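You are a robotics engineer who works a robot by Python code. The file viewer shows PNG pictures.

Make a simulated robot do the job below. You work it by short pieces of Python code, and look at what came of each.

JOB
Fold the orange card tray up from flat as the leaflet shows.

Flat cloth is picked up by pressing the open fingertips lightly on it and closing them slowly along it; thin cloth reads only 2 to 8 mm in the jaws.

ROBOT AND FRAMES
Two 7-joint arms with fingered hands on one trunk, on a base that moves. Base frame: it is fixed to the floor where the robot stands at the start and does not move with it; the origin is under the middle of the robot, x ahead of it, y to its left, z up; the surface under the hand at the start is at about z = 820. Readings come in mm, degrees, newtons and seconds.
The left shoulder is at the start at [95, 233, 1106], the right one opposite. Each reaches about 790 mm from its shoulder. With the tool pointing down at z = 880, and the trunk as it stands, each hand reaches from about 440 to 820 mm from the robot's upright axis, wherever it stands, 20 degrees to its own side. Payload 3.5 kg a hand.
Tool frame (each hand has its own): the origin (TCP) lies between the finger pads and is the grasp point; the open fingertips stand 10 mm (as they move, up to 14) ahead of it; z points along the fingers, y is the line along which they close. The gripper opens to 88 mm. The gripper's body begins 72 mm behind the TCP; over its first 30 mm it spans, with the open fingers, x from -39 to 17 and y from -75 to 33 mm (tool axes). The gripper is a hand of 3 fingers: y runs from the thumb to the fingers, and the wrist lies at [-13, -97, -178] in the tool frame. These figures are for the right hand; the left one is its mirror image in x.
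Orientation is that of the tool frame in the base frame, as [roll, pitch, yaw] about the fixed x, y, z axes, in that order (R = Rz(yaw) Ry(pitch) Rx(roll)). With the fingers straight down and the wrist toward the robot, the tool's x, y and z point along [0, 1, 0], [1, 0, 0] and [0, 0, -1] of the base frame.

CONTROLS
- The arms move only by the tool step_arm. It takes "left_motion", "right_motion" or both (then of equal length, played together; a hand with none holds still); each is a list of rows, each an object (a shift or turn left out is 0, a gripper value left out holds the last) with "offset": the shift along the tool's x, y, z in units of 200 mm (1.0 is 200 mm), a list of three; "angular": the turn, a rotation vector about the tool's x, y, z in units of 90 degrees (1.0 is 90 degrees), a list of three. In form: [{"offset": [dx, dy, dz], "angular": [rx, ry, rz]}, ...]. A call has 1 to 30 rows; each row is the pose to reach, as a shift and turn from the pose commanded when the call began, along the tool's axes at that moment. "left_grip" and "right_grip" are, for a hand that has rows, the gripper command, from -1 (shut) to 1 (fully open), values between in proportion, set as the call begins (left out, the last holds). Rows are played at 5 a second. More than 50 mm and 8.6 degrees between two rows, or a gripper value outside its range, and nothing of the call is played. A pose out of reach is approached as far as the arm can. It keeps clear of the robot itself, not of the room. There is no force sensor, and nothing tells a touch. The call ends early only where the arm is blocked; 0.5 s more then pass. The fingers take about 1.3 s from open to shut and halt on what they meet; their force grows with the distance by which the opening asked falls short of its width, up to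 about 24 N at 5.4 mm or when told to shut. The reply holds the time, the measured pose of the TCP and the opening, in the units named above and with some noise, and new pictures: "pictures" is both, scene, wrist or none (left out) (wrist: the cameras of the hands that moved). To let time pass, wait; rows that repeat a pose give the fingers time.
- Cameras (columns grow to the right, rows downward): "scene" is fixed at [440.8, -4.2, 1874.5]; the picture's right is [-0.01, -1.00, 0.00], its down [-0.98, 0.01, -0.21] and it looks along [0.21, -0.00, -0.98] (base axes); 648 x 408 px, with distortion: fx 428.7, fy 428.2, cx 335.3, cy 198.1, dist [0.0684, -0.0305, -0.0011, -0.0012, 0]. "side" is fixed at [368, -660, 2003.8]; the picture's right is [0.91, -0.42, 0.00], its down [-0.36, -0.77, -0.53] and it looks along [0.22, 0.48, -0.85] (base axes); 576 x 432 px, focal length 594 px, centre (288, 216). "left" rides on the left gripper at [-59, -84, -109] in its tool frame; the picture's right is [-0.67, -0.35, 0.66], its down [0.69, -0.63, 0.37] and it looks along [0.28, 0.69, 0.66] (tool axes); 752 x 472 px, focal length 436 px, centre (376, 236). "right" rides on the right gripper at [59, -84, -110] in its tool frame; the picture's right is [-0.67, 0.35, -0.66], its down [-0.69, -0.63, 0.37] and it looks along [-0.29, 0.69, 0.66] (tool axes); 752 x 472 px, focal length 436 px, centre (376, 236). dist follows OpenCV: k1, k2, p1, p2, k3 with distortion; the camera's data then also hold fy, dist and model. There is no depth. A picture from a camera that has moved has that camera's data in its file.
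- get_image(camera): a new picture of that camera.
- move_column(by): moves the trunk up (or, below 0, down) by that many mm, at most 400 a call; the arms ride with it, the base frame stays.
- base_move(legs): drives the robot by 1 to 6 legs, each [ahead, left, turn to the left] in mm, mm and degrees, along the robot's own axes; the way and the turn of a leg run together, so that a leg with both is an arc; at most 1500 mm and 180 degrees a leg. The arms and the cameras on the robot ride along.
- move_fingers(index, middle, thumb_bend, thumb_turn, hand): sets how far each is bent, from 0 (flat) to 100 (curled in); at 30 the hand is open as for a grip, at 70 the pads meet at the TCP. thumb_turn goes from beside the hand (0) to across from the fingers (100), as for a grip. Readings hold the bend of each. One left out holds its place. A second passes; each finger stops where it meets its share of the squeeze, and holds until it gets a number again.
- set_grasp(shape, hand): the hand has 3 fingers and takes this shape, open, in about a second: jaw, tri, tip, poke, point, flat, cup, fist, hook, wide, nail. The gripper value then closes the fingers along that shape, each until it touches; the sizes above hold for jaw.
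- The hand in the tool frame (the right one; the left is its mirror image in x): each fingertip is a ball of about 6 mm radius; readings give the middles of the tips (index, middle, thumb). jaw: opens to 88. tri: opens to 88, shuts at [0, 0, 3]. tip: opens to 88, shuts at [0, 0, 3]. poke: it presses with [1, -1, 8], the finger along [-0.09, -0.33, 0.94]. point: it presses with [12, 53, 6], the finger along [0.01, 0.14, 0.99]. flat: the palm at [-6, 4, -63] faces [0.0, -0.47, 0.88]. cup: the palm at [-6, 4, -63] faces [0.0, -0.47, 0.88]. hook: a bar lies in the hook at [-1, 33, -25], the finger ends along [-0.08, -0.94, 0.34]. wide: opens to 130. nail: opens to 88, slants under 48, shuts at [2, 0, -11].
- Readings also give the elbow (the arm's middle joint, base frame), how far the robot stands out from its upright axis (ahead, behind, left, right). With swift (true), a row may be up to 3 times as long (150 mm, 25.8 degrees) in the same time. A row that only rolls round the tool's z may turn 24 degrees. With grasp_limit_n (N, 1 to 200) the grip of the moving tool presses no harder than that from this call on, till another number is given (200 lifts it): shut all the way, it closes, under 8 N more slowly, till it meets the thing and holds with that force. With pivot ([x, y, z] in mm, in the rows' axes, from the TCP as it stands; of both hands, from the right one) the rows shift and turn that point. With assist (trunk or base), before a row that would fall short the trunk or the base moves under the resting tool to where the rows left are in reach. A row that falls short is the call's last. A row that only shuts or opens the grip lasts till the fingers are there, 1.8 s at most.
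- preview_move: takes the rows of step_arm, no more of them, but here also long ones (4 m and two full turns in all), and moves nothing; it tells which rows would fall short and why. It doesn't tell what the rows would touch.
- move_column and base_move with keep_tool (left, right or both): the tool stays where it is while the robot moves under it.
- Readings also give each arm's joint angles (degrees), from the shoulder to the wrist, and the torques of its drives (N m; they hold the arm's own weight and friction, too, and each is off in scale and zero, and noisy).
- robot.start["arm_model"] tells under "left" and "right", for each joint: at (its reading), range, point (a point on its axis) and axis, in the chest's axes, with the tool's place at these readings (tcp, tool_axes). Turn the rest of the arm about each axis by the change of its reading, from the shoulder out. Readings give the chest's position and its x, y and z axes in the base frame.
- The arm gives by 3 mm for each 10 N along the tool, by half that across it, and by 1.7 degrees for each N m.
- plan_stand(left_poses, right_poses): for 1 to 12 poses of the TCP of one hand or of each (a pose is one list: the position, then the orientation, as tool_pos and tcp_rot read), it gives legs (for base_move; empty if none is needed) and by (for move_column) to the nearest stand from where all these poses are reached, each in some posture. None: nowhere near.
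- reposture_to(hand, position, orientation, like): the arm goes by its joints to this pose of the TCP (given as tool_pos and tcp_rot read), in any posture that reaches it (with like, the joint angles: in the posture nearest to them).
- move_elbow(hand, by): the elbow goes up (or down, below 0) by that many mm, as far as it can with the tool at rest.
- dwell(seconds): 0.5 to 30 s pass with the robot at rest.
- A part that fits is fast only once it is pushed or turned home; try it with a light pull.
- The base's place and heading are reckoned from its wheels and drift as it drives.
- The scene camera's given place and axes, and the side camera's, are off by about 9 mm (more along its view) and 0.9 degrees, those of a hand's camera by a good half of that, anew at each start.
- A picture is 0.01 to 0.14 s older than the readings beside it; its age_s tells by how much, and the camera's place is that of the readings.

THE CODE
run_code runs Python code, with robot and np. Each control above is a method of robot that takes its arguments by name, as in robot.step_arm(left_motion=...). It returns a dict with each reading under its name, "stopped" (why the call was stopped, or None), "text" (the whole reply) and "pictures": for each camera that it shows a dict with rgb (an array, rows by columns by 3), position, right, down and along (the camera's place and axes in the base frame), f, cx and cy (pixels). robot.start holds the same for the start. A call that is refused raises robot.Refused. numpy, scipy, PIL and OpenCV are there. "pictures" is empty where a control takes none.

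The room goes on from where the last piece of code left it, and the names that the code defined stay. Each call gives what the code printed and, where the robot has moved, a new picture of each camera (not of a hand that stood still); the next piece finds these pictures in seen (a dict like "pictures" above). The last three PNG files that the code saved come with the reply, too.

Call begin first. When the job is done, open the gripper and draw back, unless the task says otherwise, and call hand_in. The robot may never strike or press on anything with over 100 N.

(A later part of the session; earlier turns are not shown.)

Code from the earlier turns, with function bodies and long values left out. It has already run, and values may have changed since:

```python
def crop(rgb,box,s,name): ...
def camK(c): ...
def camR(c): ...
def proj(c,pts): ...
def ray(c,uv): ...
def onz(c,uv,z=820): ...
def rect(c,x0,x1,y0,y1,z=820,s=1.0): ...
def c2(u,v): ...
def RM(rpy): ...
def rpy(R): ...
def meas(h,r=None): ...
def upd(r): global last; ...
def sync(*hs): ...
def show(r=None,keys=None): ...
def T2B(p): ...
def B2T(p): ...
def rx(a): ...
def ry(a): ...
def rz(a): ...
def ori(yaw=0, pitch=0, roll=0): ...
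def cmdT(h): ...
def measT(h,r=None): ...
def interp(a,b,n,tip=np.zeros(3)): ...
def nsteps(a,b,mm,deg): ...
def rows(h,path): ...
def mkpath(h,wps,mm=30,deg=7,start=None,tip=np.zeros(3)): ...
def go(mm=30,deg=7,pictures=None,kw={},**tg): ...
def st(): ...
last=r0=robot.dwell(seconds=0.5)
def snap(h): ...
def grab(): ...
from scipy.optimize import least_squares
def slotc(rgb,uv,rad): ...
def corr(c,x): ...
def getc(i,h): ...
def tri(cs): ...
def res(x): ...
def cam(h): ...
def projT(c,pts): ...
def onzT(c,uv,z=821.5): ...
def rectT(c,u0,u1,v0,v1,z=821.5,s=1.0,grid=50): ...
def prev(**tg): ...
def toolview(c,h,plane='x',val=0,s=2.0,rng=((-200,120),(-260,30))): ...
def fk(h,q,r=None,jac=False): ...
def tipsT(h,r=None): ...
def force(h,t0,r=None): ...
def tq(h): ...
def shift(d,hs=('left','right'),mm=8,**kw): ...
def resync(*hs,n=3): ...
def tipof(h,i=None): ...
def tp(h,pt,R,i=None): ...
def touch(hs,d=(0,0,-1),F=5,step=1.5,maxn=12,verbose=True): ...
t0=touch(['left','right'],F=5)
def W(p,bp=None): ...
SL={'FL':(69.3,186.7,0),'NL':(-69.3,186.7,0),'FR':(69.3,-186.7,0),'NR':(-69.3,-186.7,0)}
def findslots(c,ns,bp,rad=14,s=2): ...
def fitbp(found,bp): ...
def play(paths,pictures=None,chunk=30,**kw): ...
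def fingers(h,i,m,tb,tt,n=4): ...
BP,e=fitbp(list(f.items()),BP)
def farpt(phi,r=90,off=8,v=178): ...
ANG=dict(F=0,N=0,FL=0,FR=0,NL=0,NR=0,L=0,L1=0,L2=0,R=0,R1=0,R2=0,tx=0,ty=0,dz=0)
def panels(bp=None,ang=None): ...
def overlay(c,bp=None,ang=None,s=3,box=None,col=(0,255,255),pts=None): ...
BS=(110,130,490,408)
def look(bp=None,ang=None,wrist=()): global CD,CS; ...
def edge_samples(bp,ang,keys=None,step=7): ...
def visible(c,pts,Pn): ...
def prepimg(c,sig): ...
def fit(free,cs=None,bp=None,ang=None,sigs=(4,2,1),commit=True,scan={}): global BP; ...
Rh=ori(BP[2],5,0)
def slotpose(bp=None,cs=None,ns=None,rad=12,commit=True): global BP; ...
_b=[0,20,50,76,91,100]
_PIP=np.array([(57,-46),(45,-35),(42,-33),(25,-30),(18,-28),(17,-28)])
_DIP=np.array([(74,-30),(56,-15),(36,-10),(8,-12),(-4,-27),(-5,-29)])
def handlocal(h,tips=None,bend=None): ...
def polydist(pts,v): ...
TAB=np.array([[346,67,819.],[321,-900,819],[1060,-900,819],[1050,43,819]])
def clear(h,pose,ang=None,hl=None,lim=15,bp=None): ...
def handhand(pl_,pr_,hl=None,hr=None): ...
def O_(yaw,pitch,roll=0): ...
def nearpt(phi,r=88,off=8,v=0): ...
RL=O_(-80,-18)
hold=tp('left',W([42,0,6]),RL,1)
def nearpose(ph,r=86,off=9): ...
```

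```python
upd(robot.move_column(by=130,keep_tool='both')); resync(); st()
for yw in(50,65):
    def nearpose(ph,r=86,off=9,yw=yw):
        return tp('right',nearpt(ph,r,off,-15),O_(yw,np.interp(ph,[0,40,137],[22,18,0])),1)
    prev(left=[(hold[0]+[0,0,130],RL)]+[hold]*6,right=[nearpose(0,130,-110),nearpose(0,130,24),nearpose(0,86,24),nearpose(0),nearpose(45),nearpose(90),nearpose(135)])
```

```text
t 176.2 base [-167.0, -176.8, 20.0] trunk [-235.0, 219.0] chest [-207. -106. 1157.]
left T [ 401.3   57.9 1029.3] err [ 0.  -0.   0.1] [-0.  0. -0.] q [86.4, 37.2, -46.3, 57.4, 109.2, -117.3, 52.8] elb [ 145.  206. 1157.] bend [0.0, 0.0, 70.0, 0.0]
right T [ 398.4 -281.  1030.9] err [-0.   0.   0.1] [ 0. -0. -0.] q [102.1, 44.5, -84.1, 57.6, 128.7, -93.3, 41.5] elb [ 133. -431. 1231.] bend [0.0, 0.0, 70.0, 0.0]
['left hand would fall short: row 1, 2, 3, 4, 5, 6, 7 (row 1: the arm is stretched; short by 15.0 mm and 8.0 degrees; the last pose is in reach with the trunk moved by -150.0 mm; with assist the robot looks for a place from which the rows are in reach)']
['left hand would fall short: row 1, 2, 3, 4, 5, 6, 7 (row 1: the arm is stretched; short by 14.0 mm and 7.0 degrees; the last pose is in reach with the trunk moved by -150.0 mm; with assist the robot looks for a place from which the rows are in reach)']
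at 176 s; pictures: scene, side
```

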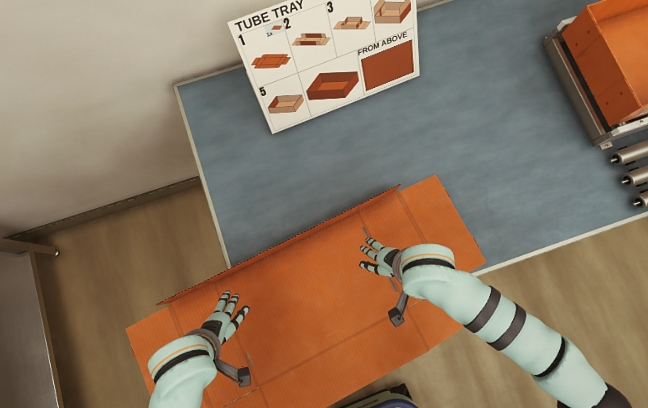

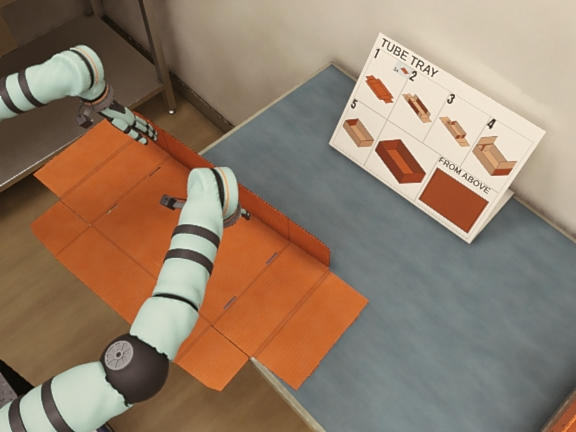

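```python
def shoulder(h,r=None):
    r=r or last; return B2T(np.array(r['chest axes']).T@np.array([35.9,233.5*(1 if h=='left' else -1),19.3])+r['chest position'])
def wristp(h,pose): return pose[0]+pose[1]@np.array([-13 if h=='right' else 13,-97,-178.])
for h in('left','right'):
    q=list(last[h+'_joint angles']); out=[]
    for q4 in(2,20,40,60,120,135,144):
        q[3]=q4; p,R,pts=fk(h,q); out.append(round(np.linalg.norm(wristp(h,(p,R))-shoulder(h))))
    print(h,out,shoulder(h))
def SH(h,dz):
    c=np.array([np.interp(1157+dz,[1015,1095,1157],[68,36,11])-218.3,-107,1157+dz]); a=np.radians(np.interp(1157+dz,[1015,1095,1157],[18.6,12,7]))
    return c+[35.9*np.cos(a)+19.3*np.sin(a),233.5*(1 if h=='left' else -1),-35.9*np.sin(a)+19.3*np.cos(a)]
for yw in(-80,-65,-50,-35):
  for pit in(-10,-20,-30):
    for ub in(40,70):
        p=tp('left',W([ub,0,6]),O_(yw,pit),1); cl={}
        for ph in(90,105,120,135):
            for k,v in clear('left',p,dict(N=ph),lim=25).items():
                if k.split(':')[1] not in('floor','table'): cl[k]=min(v,cl.get(k,99))
        print(yw,pit,ub,[round(np.linalg.norm(wristp('left',p)-SH('left',dz))) for dz in(0,-50,-100)],cl)
for yw in(50,65,75):
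    p=tp('right',nearpt(0,130,-60,-15),O_(yw,22),1); p2=tp('right',nearpt(0,130,24,-15),O_(yw,22),1)
    print(yw,[(round(np.linalg.norm(wristp('right',p)-SH('right',dz))),round(np.linalg.norm(wristp('right',p2)-SH('right',dz)))) for dz in(0,-50,-100)])
```

```text
left [607, 607, 591, 556, 358, 291, 248] [-167.04276358  127.11367985 1171.65712   ]
right [606, 607, 591, 557, 361, 294, 252] [-169.99115664 -339.89468872 1171.65712   ]
-80 -10 40 [630, 598, 571] {'cam:N': 24}
-80 -10 70 [658, 627, 600] {}
-80 -20 40 [639, 609, 585] {}
-80 -20 70 [667, 638, 614] {}
-80 -30 40 [653, 626, 603] {}
-80 -30 70 [681, 654, 631] {}
-65 -10 40 [596, 564, 536] {'cam:N': 12, 'thumb:N': 23, 'thenar:N': 20}
-65 -10 70 [624, 592, 565] {'cam:N': 23}
-65 -20 40 [613, 583, 558] {'thumb:N': 23, 'thenar:N': 21}
-65 -20 70 [641, 612, 587] {}
-65 -30 40 [636, 608, 585] {}
-65 -30 70 [664, 636, 613] {}
-50 -10 40 [569, 537, 509] {'cam:N': 9, 'palm:N': 18, 'flange:N': 23, 'thumb:N': 14, 'thenar:N': 6}
-50 -10 70 [597, 565, 538] {'cam:N': 13}
-50 -20 40 [592, 563, 538] {'thumb:N': 15, 'thenar:N': 13}
-50 -20 70 [620, 591, 566] {}
-50 -30 40 [622, 595, 572] {'thumb:N': 23, 'thenar:N': 21}
-50 -30 70 [650, 623, 600] {}
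-35 -10 40 [553, 521, 493] {'cam:N': 7, 'flange:N': 16, 'palm:N': 9, 'thenar:N': -5, 'thumb:N': 10}
-35 -10 70 [580, 548, 521] {'cam:N': 11, 'thenar:N': 24}
-35 -20 40 [580, 551, 526] {'thumb:N': 11, 'thenar:N': 8}
-35 -20 70 [607, 578, 554] {}
-35 -30 40 [614, 587, 564] {'thumb:N': 21, 'thenar:N': 19}
-35 -30 70 [641, 614, 592] {}
50 [(303, 366), (252, 311), (205, 258)]
65 [(345, 402), (297, 349), (254, 299)]
75 [(378, 430), (332, 379), (291, 331)]
at 176 s; pictures: none, as the robot has not moved
```

```python
upd(robot.move_column(by=-45,keep_tool='both')); resync(); st()
RL=O_(-50,-20); hold=tp('left',W([52,5,6]),RL,1)
def nearpose(ph,r=84,off=9):
    return tp('right',nearpt(ph,r,off,-15),O_(np.interp(ph,[0,45,90],[68,62,50]),np.interp(ph,[0,40,137],[32,22,0])),1)
for ph in(0,20,45,70,90,110,135):
    p=nearpose(ph); print(ph,clear('right',p,dict(N=ph)),clear('left',hold,dict(N=ph),lim=25),handhand(hold,p))
pre=tp('right',nearpt(0,130,-110,-15),O_(68,10),1)
print(clear('right',nearpose(0,135,24)),clear('right',nearpose(0,84,24)))
if prev(left=[(hold[0]+[-20,0,130],RL)]+[hold]*7,right=[pre,nearpose(0,135,-30),nearpose(0,135,24),nearpose(0,84,24),nearpose(0),nearpose(45),nearpose(90),nearpose(135)]):
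    go(left=[(hold[0]+[-20,0,130],RL),(hold[0]+[0,0,12],RL)],right=[pre,nearpose(0,135,-30)]); st(); print(tipsT('left'),tipsT('right'))
```

```text
t 179.1 base [-167.0, -176.8, 20.0] trunk [-190.0, 264.0] chest [-191. -107. 1113.]
left T [ 401.    58.4 1029.6] err [-0.3 -0.3  0.2] [-0. -0. -0.] q [93.3, 41.7, -47.0, 61.8, 117.5, -124.2, 59.9] elb [ 157.  213. 1137.] bend [0.0, 0.0, 70.0, 0.0]
right T [ 400.3 -280.1 1031.3] err [ 0.1 -0.  -0. ] [-0.  0.  0.] q [109.7, 48.9, -83.8, 61.9, 132.9, -98.8, 46.1] elb [ 140. -443. 1209.] bend [0.0, 0.0, 70.0, 0.0]
0 {'fing:N': -7, 'palm:N': -6, 'flange:N': 5, 'prox:N': -8, 'flange:NR': 7} {'fing:floor': 0, 'fing:table': 2} (197, 'cam', 'fing')
20 {'fing:N': -4, 'palm:N': 1, 'prox:N': -4} {'fing:floor': 0, 'fing:table': 2} (174, 'cam', 'fing')
45 {'fing:N': 3, 'palm:N': 13, 'prox:N': 3} {'fing:floor': 0, 'fing:table': 2} (142, 'cam', 'fing')
70 {'fing:N': 3, 'prox:N': 14} {'fing:floor': 0, 'fing:table': 2} (110, 'cam', 'fing')
90 {'fing:N': 3} {'fing:floor': 0, 'fing:table': 2} (91, 'cam', 'fing')
110 {'fing:N': 3} {'fing:floor': 0, 'fing:table': 2} (82, 'cam', 'fing')
135 {'fing:N': 3} {'fing:floor': 0, 'thenar:N': 25, 'fing:table': 2} (56, 'thenar', 'fing')
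{} {'fing:N': 8, 'palm:N': 4, 'flange:N': 6, 'prox:N': 6, 'flange:NR': 8}
['every row is in reach']
t 183.3 base [-167.1, -176.8, 20.0] trunk [-190.0, 264.0] chest [-191. -108. 1111.]
left T [413.3 -36.4 853.1] err [-2.2  1.8 -0.9] [-0.1  0.1 -0. ] q [79.4, 23.9, -45.0, 54.1, 91.6, -96.8, 23.3] elb [ 157.  151. 1031.] bend [0.0, 0.0, 70.0, 0.0]
right T [ 139.3 -206.1  789.6] err [-4.9  0.4 -0.7] [-0.3 -0.  -0.2] q [30.3, 68.0, -55.5, 124.2, 115.1, -14.5, -60.0] elb [ -52. -607.  984.] bend [0.0, 0.0, 70.0, 0.0]
[[ 466.7321273  -100.76149763  844.6407133 ]
 [ 483.14827445  -93.07383513  838.58596658]
 [ 431.66487056 -101.84096034  873.94535909]] [[ 146.31676382 -148.03528528  850.35319017]
 [ 167.59424898 -144.62443328  850.42184826]
 [ 111.893729   -177.52560898  848.49968476]]
at 183 s; pictures: scene, right, left, side
```

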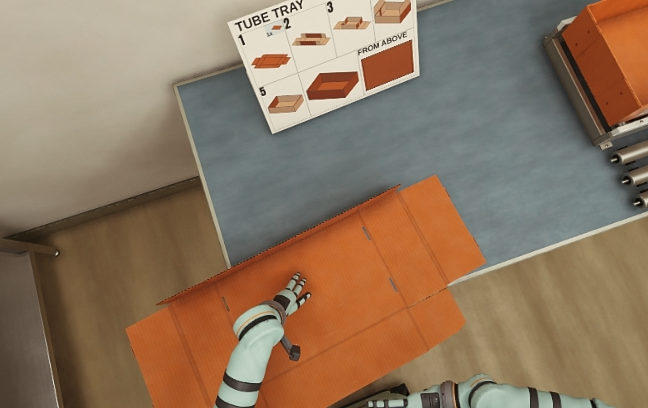

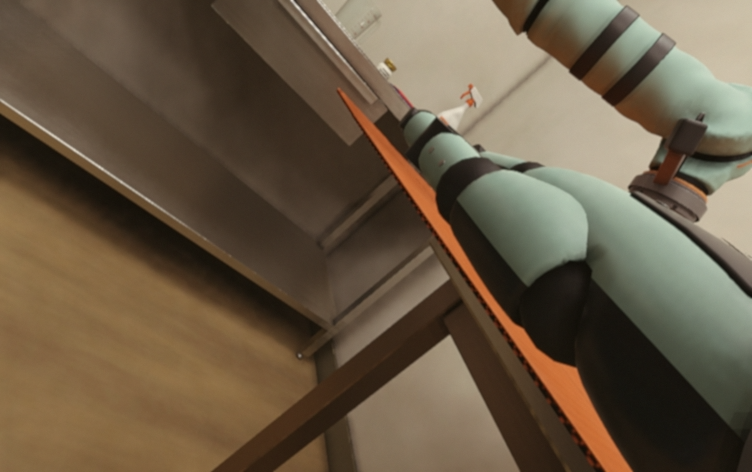

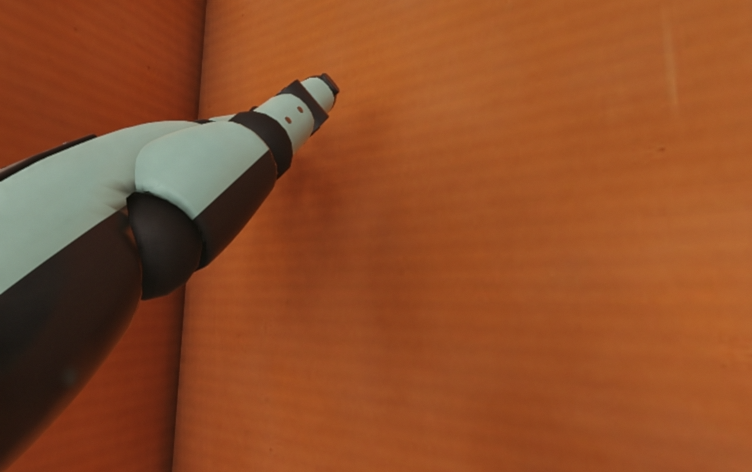

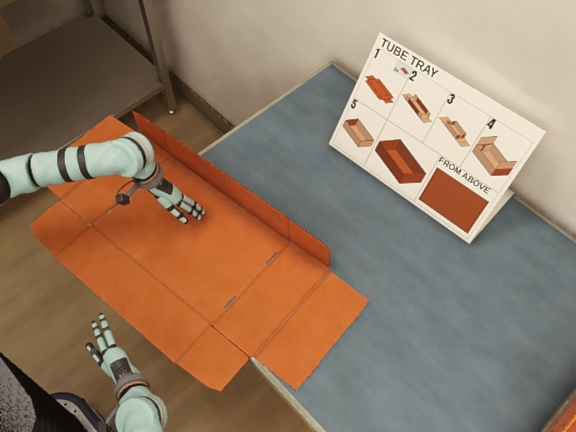

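```python
resync(n=2)
shift([0,0,-5],['left']); t0.update(touch(['left'],F=8))
def nearpose(ph,r=84,off=9):
    return tp('right',nearpt(ph,r,off,-15),O_(np.interp(ph,[0,30,80],[68,60,50]),np.interp(ph,[0,20,60,137],[32,30,18,0])),1)
go(mm=12,right=[nearpose(0,135,28),nearpose(0,84,28)])
go(mm=7,right=[nearpose(0,84,16)]+[nearpose(p,84,np.interp(p,[0,40],[16,9])) for p in range(5,71,5)]); st()
slotpose(); fit(['N'],scan={'N':(50,90,1)},sigs=(1.5,1)); look()
```

```text
left 0 F -0.0 e -1.5 [835.7 829.6 865. ] [0.0, 0.0, 70.0, 0.0]
left 1 F -0.2 e 0.8 [836.5 830.4 865.8] [0.0, 0.0, 70.0, 0.0]
left 2 F 1.1 e -1.3 [833.2 826.6 862.4] [0.0, 0.0, 70.0, 0.0]
left 3 F 2.1 e 0.9 [834.  826.7 863.3] [0.0, 0.0, 70.0, 0.0]
left 4 F 3.3 e 0.1 [832.2 825.9 861.2] [0.0, 0.0, 70.0, 0.0]
left 5 F 3.1 e 0.8 [831.6 826.3 860.6] [0.0, 0.0, 70.0, 0.0]
left 6 F 4.5 e 1.9 [831.7 826.4 860.5] [0.0, 0.0, 70.0, 0.0]
left 7 F 6.3 e 4.0 [832.7 826.9 861.4] [0.0, 0.0, 70.0, 0.0]
left 8 F 6.9 e 5.7 [833.3 826.4 861.9] [0.0, 0.0, 70.0, 0.0]
t 200.8 base [-167.0, -176.8, 20.0] trunk [-190.0, 264.0] chest [-194. -107. 1110.]
left T [417.4 -39.  842.9] err [ 4.1 -2.5 10.4] [-2.2 -3.   0.4] q [77.3, 24.3, -44.6, 55.8, 88.1, -91.4, 21.5] elb [ 153.  156. 1021.] bend [0.0, 0.0, 70.0, 0.0]
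right T [ 218.9 -200.9  859.5] err [ 0.9 -1.6  2.1] [ 0.1 -0.3  0.6] q [111.7, 64.7, -128.1, 127.4, 149.4, 22.4, -65.2] elb [  98. -521. 1209.] bend [0.0, 3.0, 70.0, 0.0]
few slots [('FL', array([489.75,  88.75]))]
fit [ 434.1 -104.8    5.5] {'N': 56.5}
at 201 s; pictures: scene, right, left, side, a.png, b.png
```

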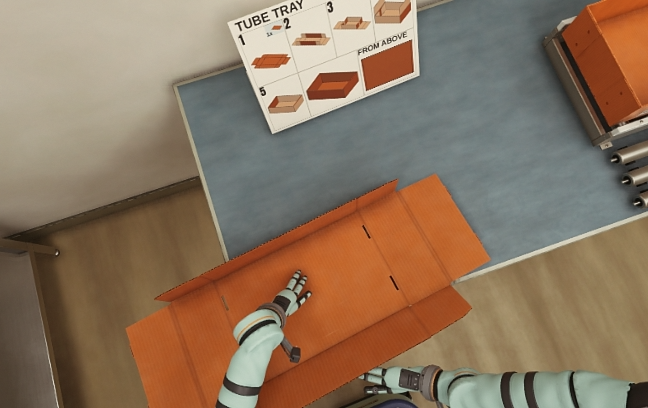

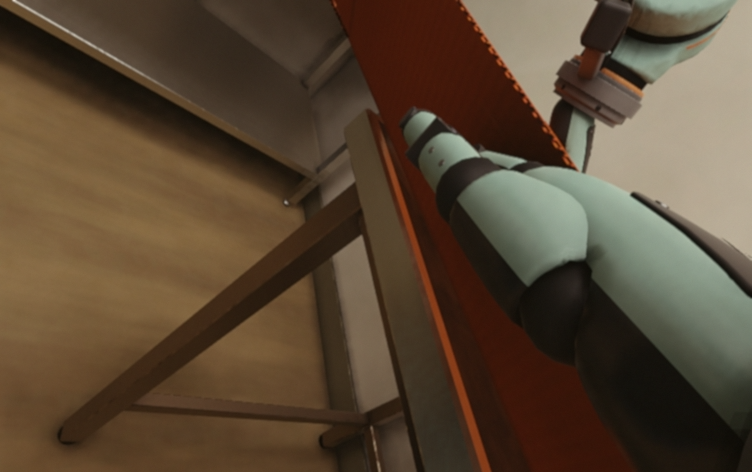

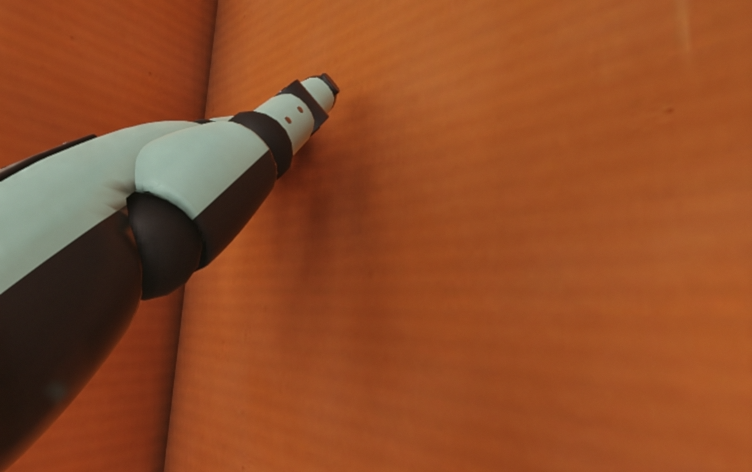

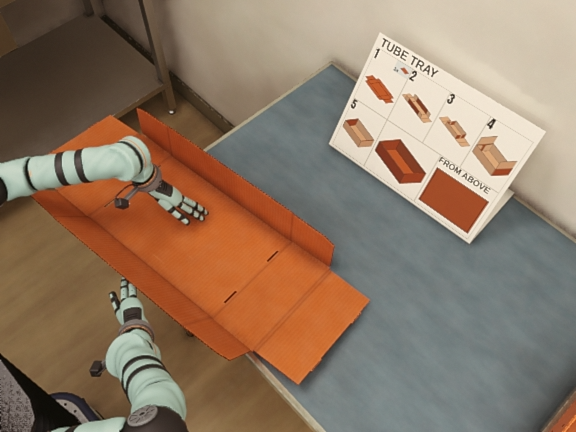

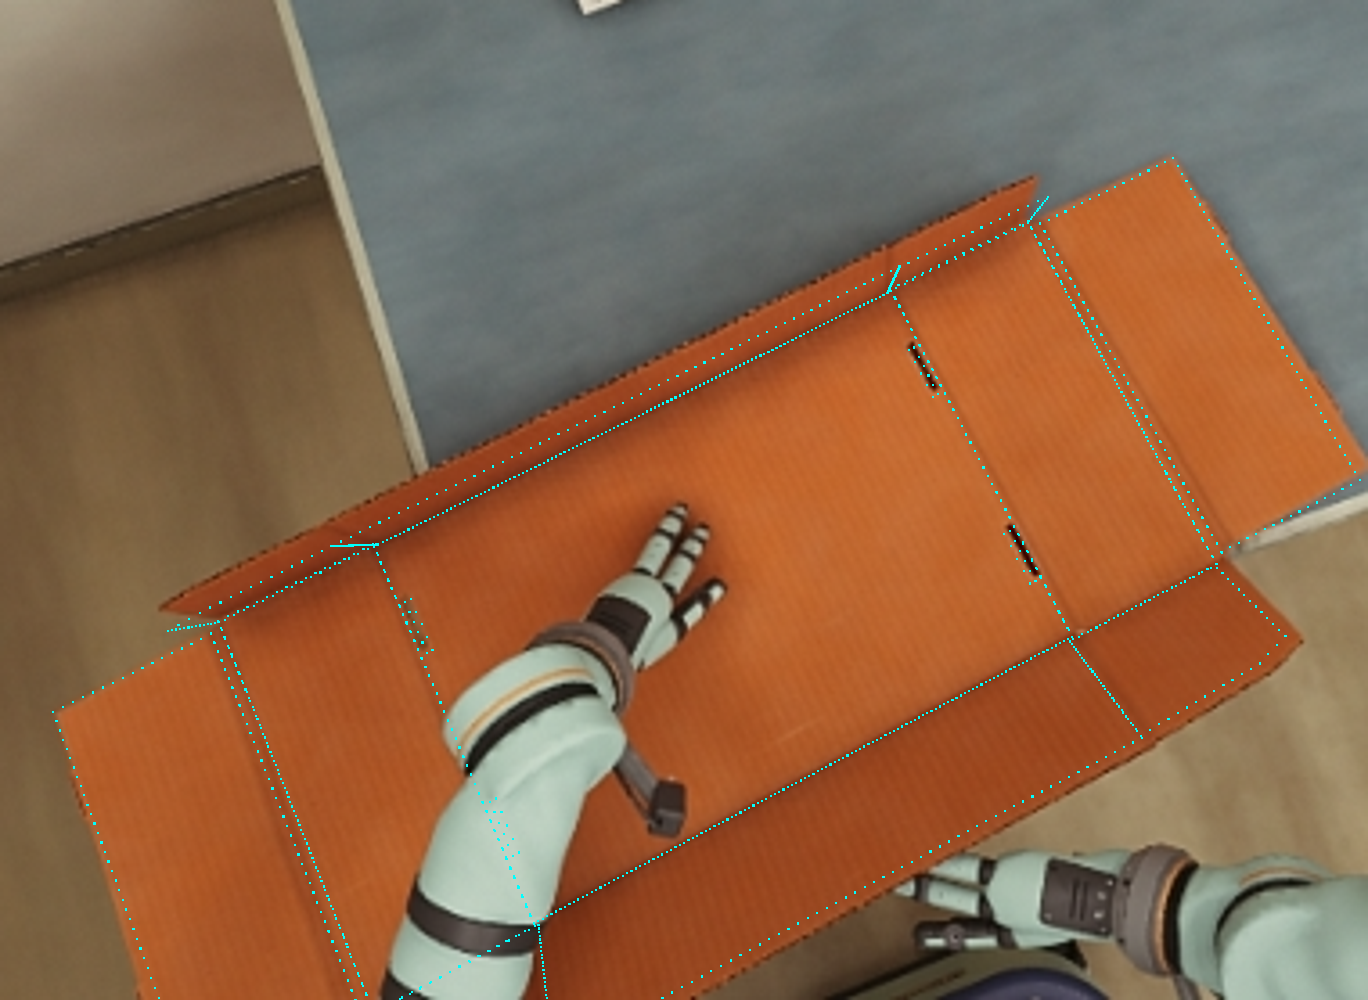

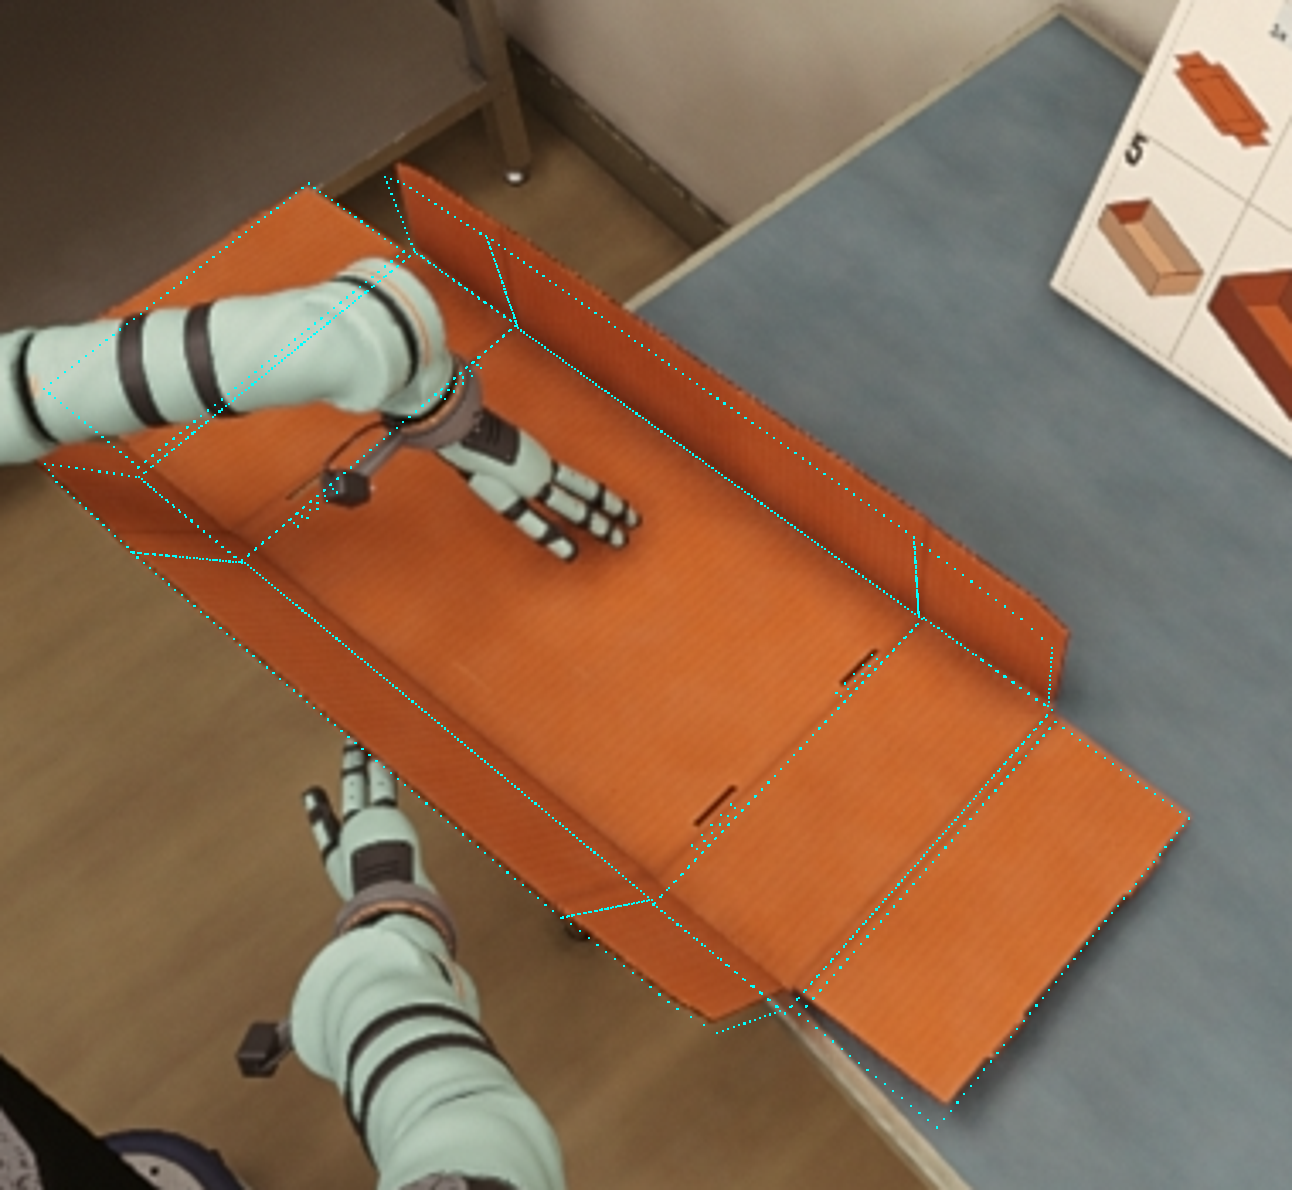

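```python
TOL=[18,7]
go(mm=6,right=[nearpose(p,91,9) for p in range(75,111,5)]); st()
slotpose(); fit(['N','ty'],scan={'N':(85,120,1)},sigs=(1.5,1),commit=False); look(ang=dict(N=105))
```

```text
t 204.7 base [-167.1, -176.9, 20.0] trunk [-190.0, 264.0] chest [-193. -108. 1112.]
left T [415.8 -40.  839.9] err [ 2.5 -3.5  7.4] [-1.  -1.6 -0. ] q [77.5, 23.2, -44.4, 53.8, 88.3, -92.7, 20.9] elb [ 153.  148. 1024.] bend [1.0, 2.0, 70.0, 0.0]
right T [ 278.  -194.6  890.3] err [2.3 0.  2.9] [ 0.7 -0.4  0.2] q [128.9, 52.2, -138.7, 114.4, 141.9, 8.1, -30.2] elb [ 106. -446. 1276.] bend [2.0, 0.0, 70.0, 0.0]
slots ['FL', 'FR', 'NR', 'FR', 'NR'] [ 435.4 -104.9    5.6] [-0.1 -0.1  0.8 -0.2 -0.7 -0.2  0.8  0.3 -0.7  0.3]
fit [ 435.4 -104.9    5.6] {'N': 98.0, 'ty': 1.2}
at 205 s; pictures: scene, right, left, side, a.png, b.png
```

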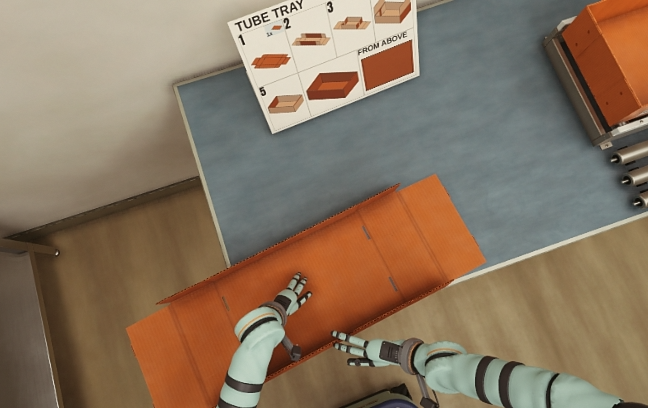

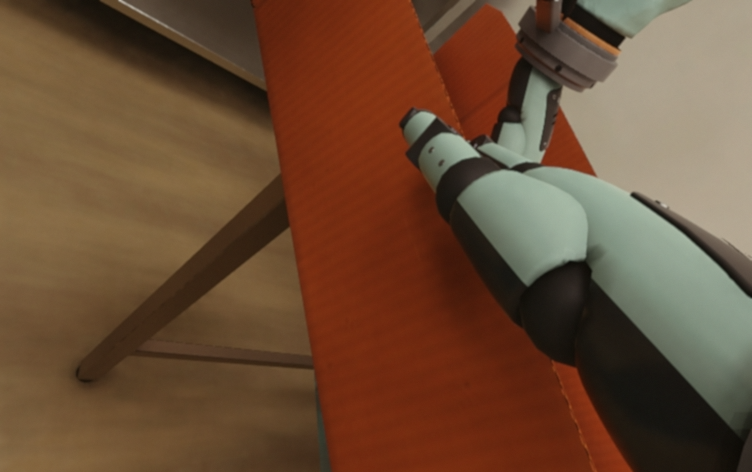

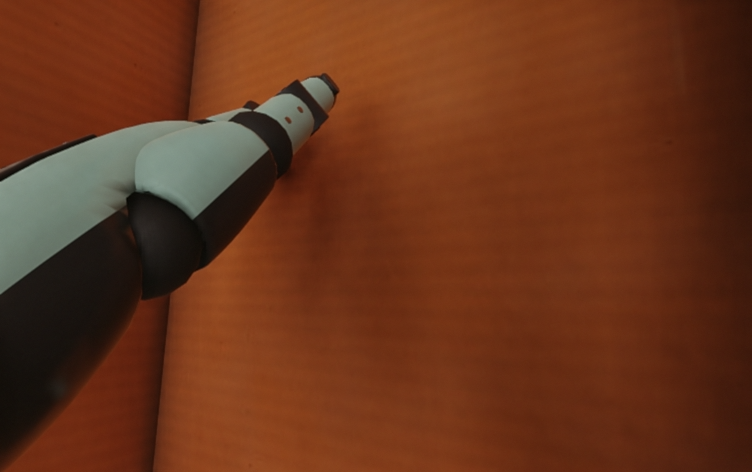

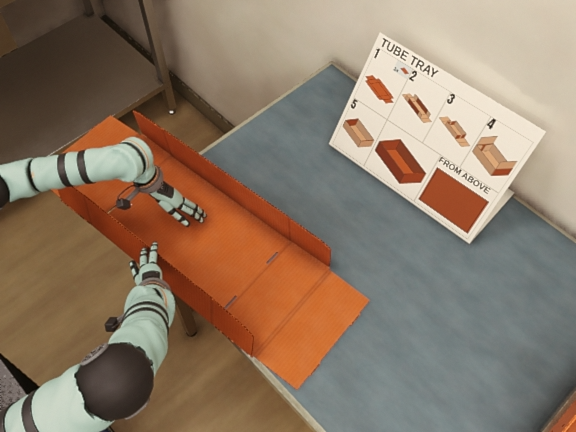

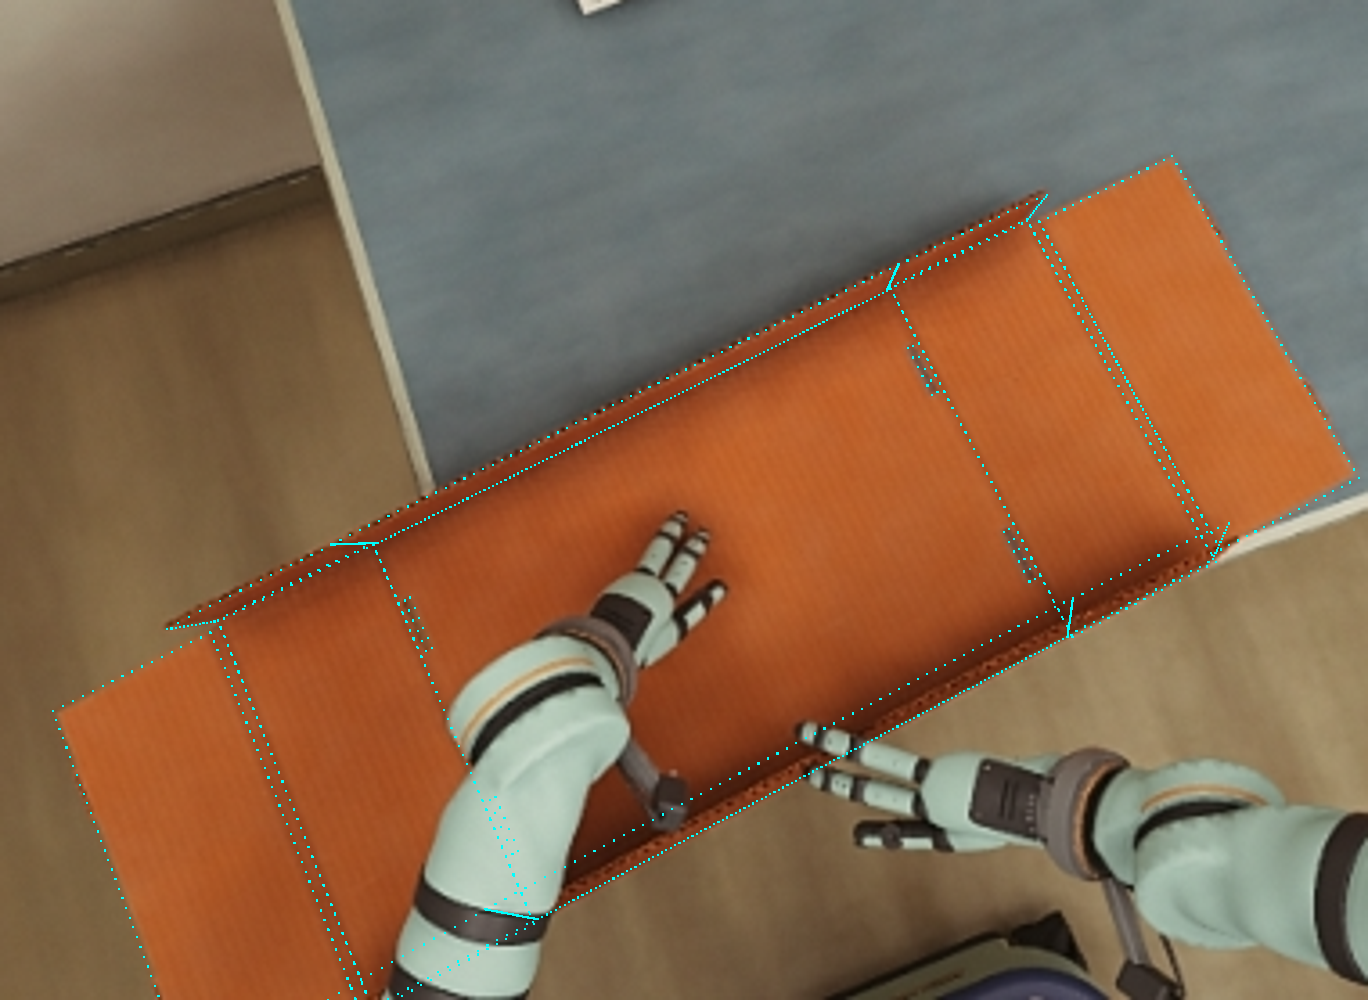

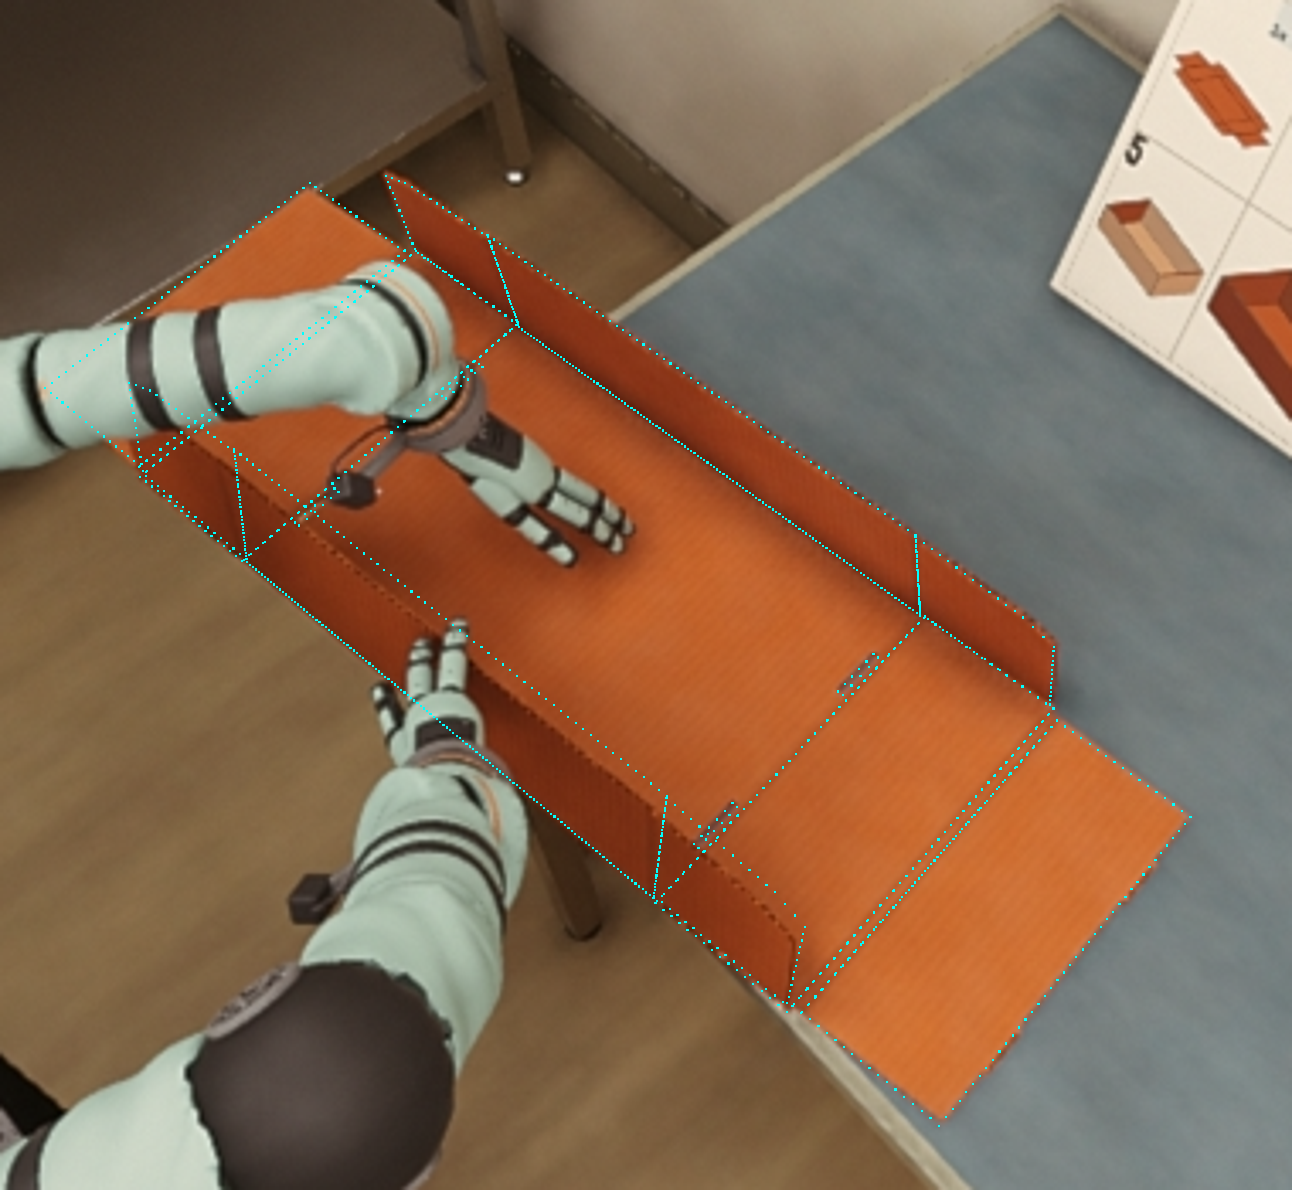

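```python
p0=cmdT('right')
d=W([-1,0,0])-W([0,0,0])
go(mm=8,right=[(p0[0]+d*50+[0,0,4],p0[1]),(p0[0]+d*120+[0,0,0],p0[1])])
slotpose(); fit(['N'],scan={'N':(45,90,1)},sigs=(1.5,1))
def nearpose2(ph,r=76,off=9):
    return tp('right',nearpt(ph,r,off,-15),O_(35,np.interp(ph,[50,90,135],[22,12,-10])))
for ph in(50,60,75,90,110,135):
    p=nearpose2(ph); print(ph,clear('right',p,dict(N=ph)),handhand(hold,p))
prev(right=[nearpose2(p) for p in(45,60,90,110,135)])
st(); look()
```

```text
slots ['FL', 'FR', 'NR', 'FR', 'NR'] [ 437.  -105.1    5.3] [-0.4 -0.   0.5 -0.8 -0.5  0.4  0.5 -0.3 -0.   0.9]
fit [ 437.  -105.1    5.3] {'N': 54.0}
50 {'fing:N': -2, 'prox:N': 9} (134, 'cam', 'fing')
60 {'fing:N': -3, 'prox:N': 12} (123, 'cam', 'fing')
75 {'fing:N': -4} (106, 'cam', 'fing')
90 {'fing:N': -5} (93, 'cam', 'fing')
110 {'fing:N': -5} (80, 'thenar', 'fing')
135 {'fing:N': -5} (59, 'thenar', 'fing')
['right hand would fall short: row 5 (row 5: joint 3, 5 at its end (1 is at the shoulder); short by 28.0 mm and 13.0 degrees; another posture of the arm reaches the last pose; with assist the robot looks for a place from which the rows are in reach)']
t 208.4 base [-167.1, -176.8, 20.0] trunk [-190.0, 264.0] chest [-192. -107. 1110.]
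left T [415.6 -38.4 838.5] err [ 2.3 -1.9  6. ] [-1.1 -1.4 -0.1] q [77.6, 23.3, -44.4, 54.0, 88.6, -93.1, 21.0] elb [ 153.  151. 1023.] bend [1.0, 0.0, 70.0, 0.0]
right T [ 159.8 -207.2  889. ] err [ 3.5 -0.9  1.6] [ 0.2 -0.   0.3] q [136.1, 55.6, -147.0, 140.4, 154.8, 30.0, -56.7] elb [  82. -460. 1299.] bend [0.0, 1.0, 70.0, 0.0]
at 208 s; pictures: scene, right, side, a.png, b.png
```

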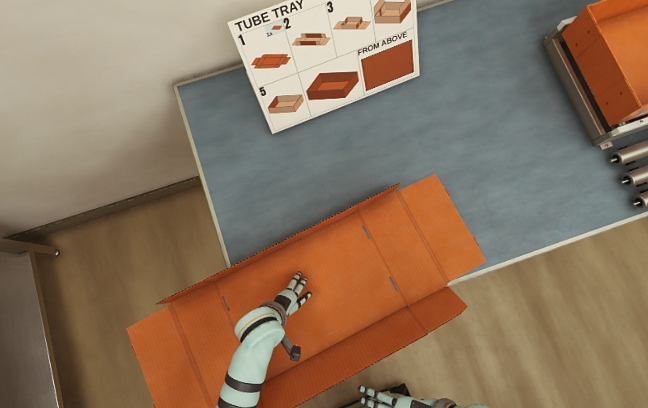

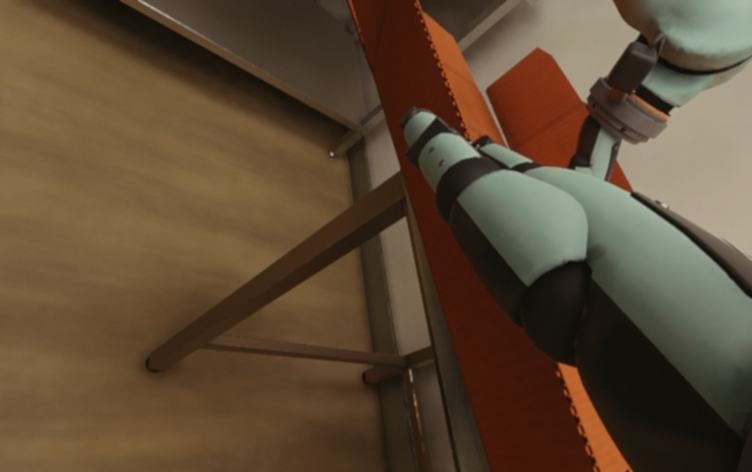

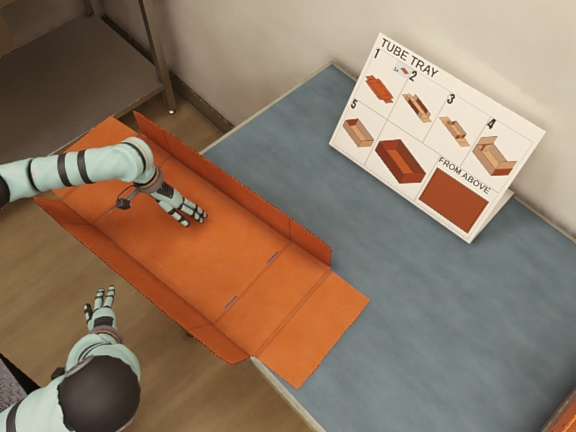

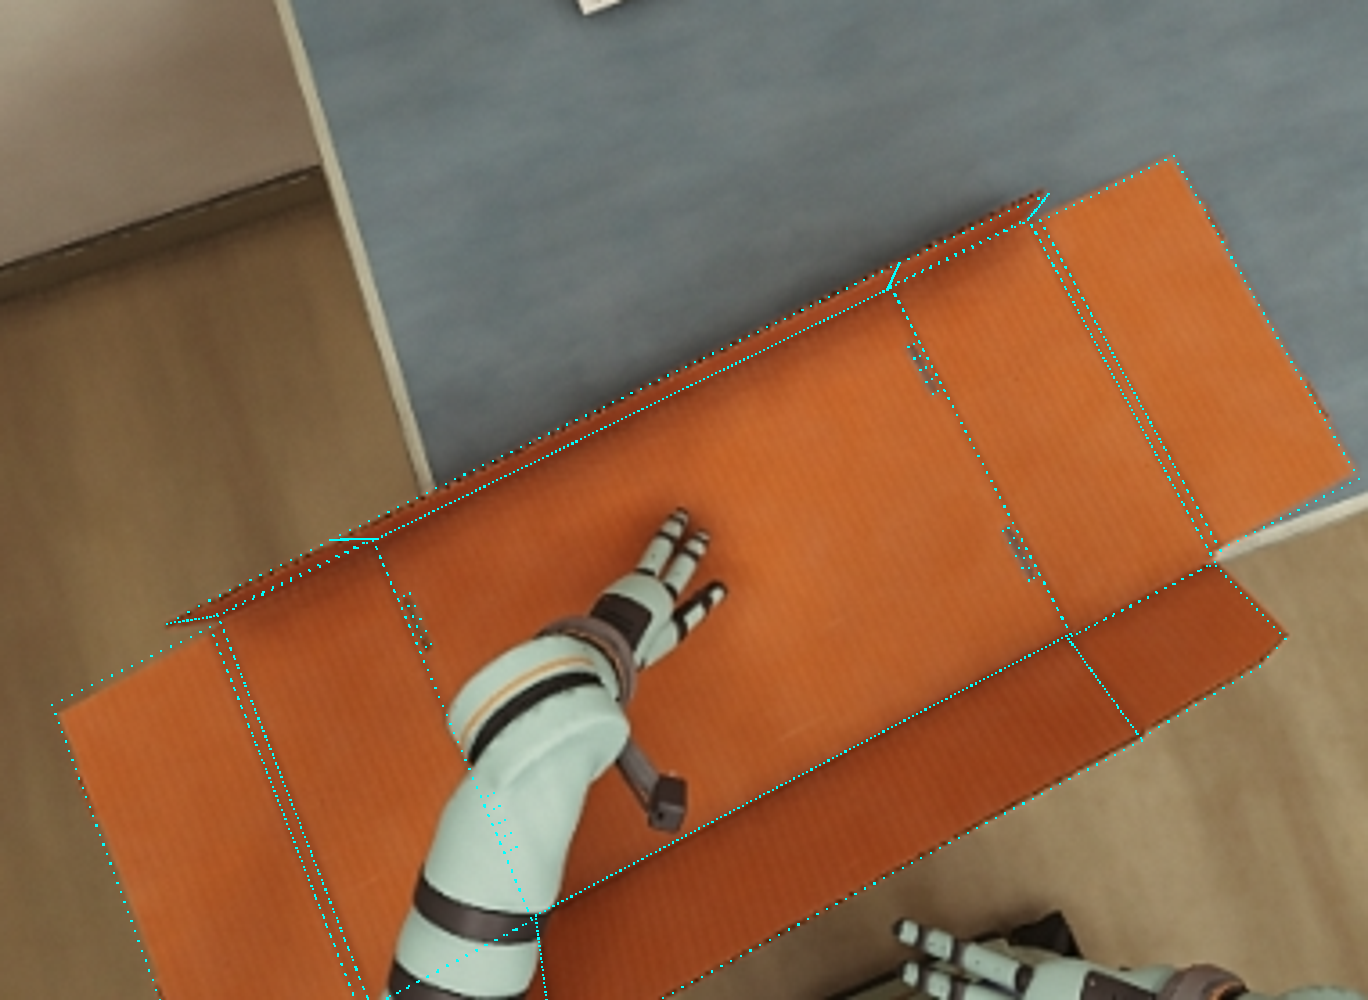

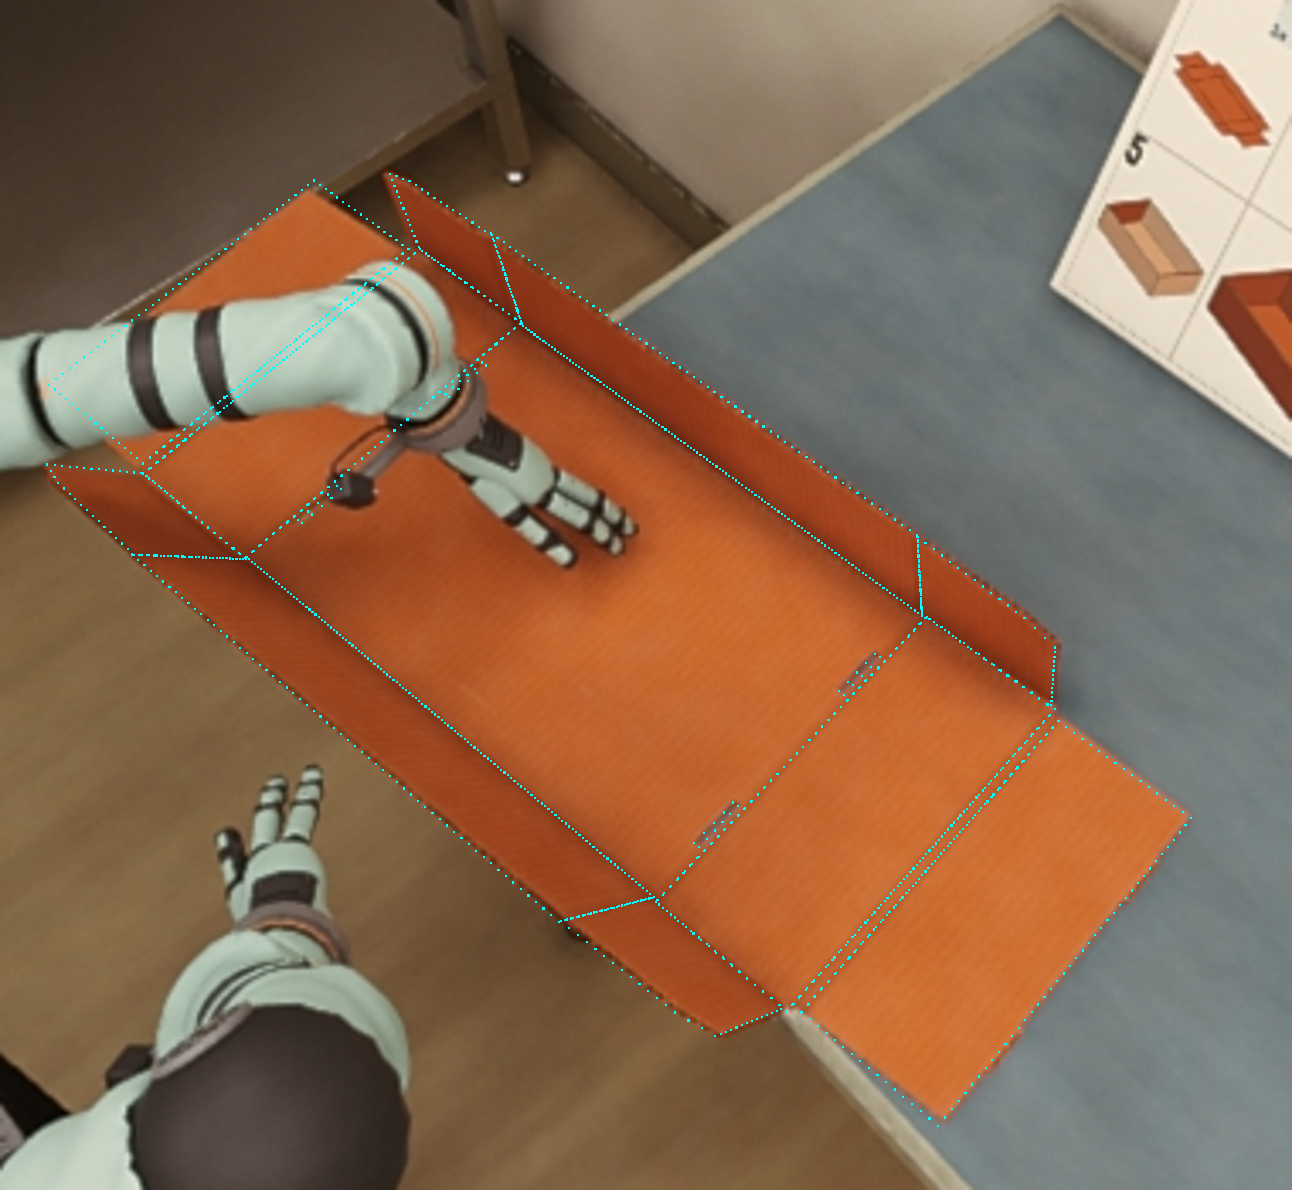

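```python
upd(robot.move_elbow(hand='right',by=-230)); print(last['stopped']); resync('right',n=2); st()
def nearpose2(ph,r=76,off=9):
    return tp('right',nearpt(ph,r,off,-15),O_(38,np.interp(ph,[50,90,135],[18,8,-8])),1)
for ph in(50,60,75,90,110,135):
    p=nearpose2(ph); print(ph,clear('right',p,dict(N=ph)),handhand(hold,p))
prev(right=[nearpose2(54,76,50)]+[nearpose2(p) for p in(54,70,90,110,135)])
```

```text
None
t 210.0 base [-167.1, -176.8, 20.0] trunk [-190.0, 264.0] chest [-193. -108. 1112.]
left T [415.5 -38.  838.5] err [ 2.2 -1.5  6. ] [-1.1 -1.3  0. ] q [77.5, 23.2, -44.4, 53.9, 88.5, -93.0, 20.9] elb [ 150.  152. 1027.] bend [1.0, 0.0, 70.0, 0.0]
right T [ 159.5 -205.7  888.3] err [-0.   0.7 -0.4] [-0.  0.  0.] q [134.1, 57.8, -144.6, 140.5, 159.9, 29.2, -62.7] elb [  84. -471. 1292.] bend [0.0, 1.0, 70.0, 0.0]
50 {'fing:N': 3, 'prox:N': 11} (134, 'cam', 'fing')
60 {'fing:N': 3} (123, 'cam', 'fing')
75 {'fing:N': 3} (107, 'cam', 'fing')
90 {'fing:N': 3} (92, 'cam', 'fing')
110 {'fing:N': 3} (78, 'cam', 'fing')
135 {'fing:N': 3} (59, 'thenar', 'fing')
['right hand would fall short: row 6 (row 6: joint 3, 5 at its end (1 is at the shoulder); short by 27.0 mm and 9.0 degrees; another posture of the arm reaches the last pose; with assist the robot looks for a place from which the rows are in reach)']
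at 210 s; pictures: scene, side
```

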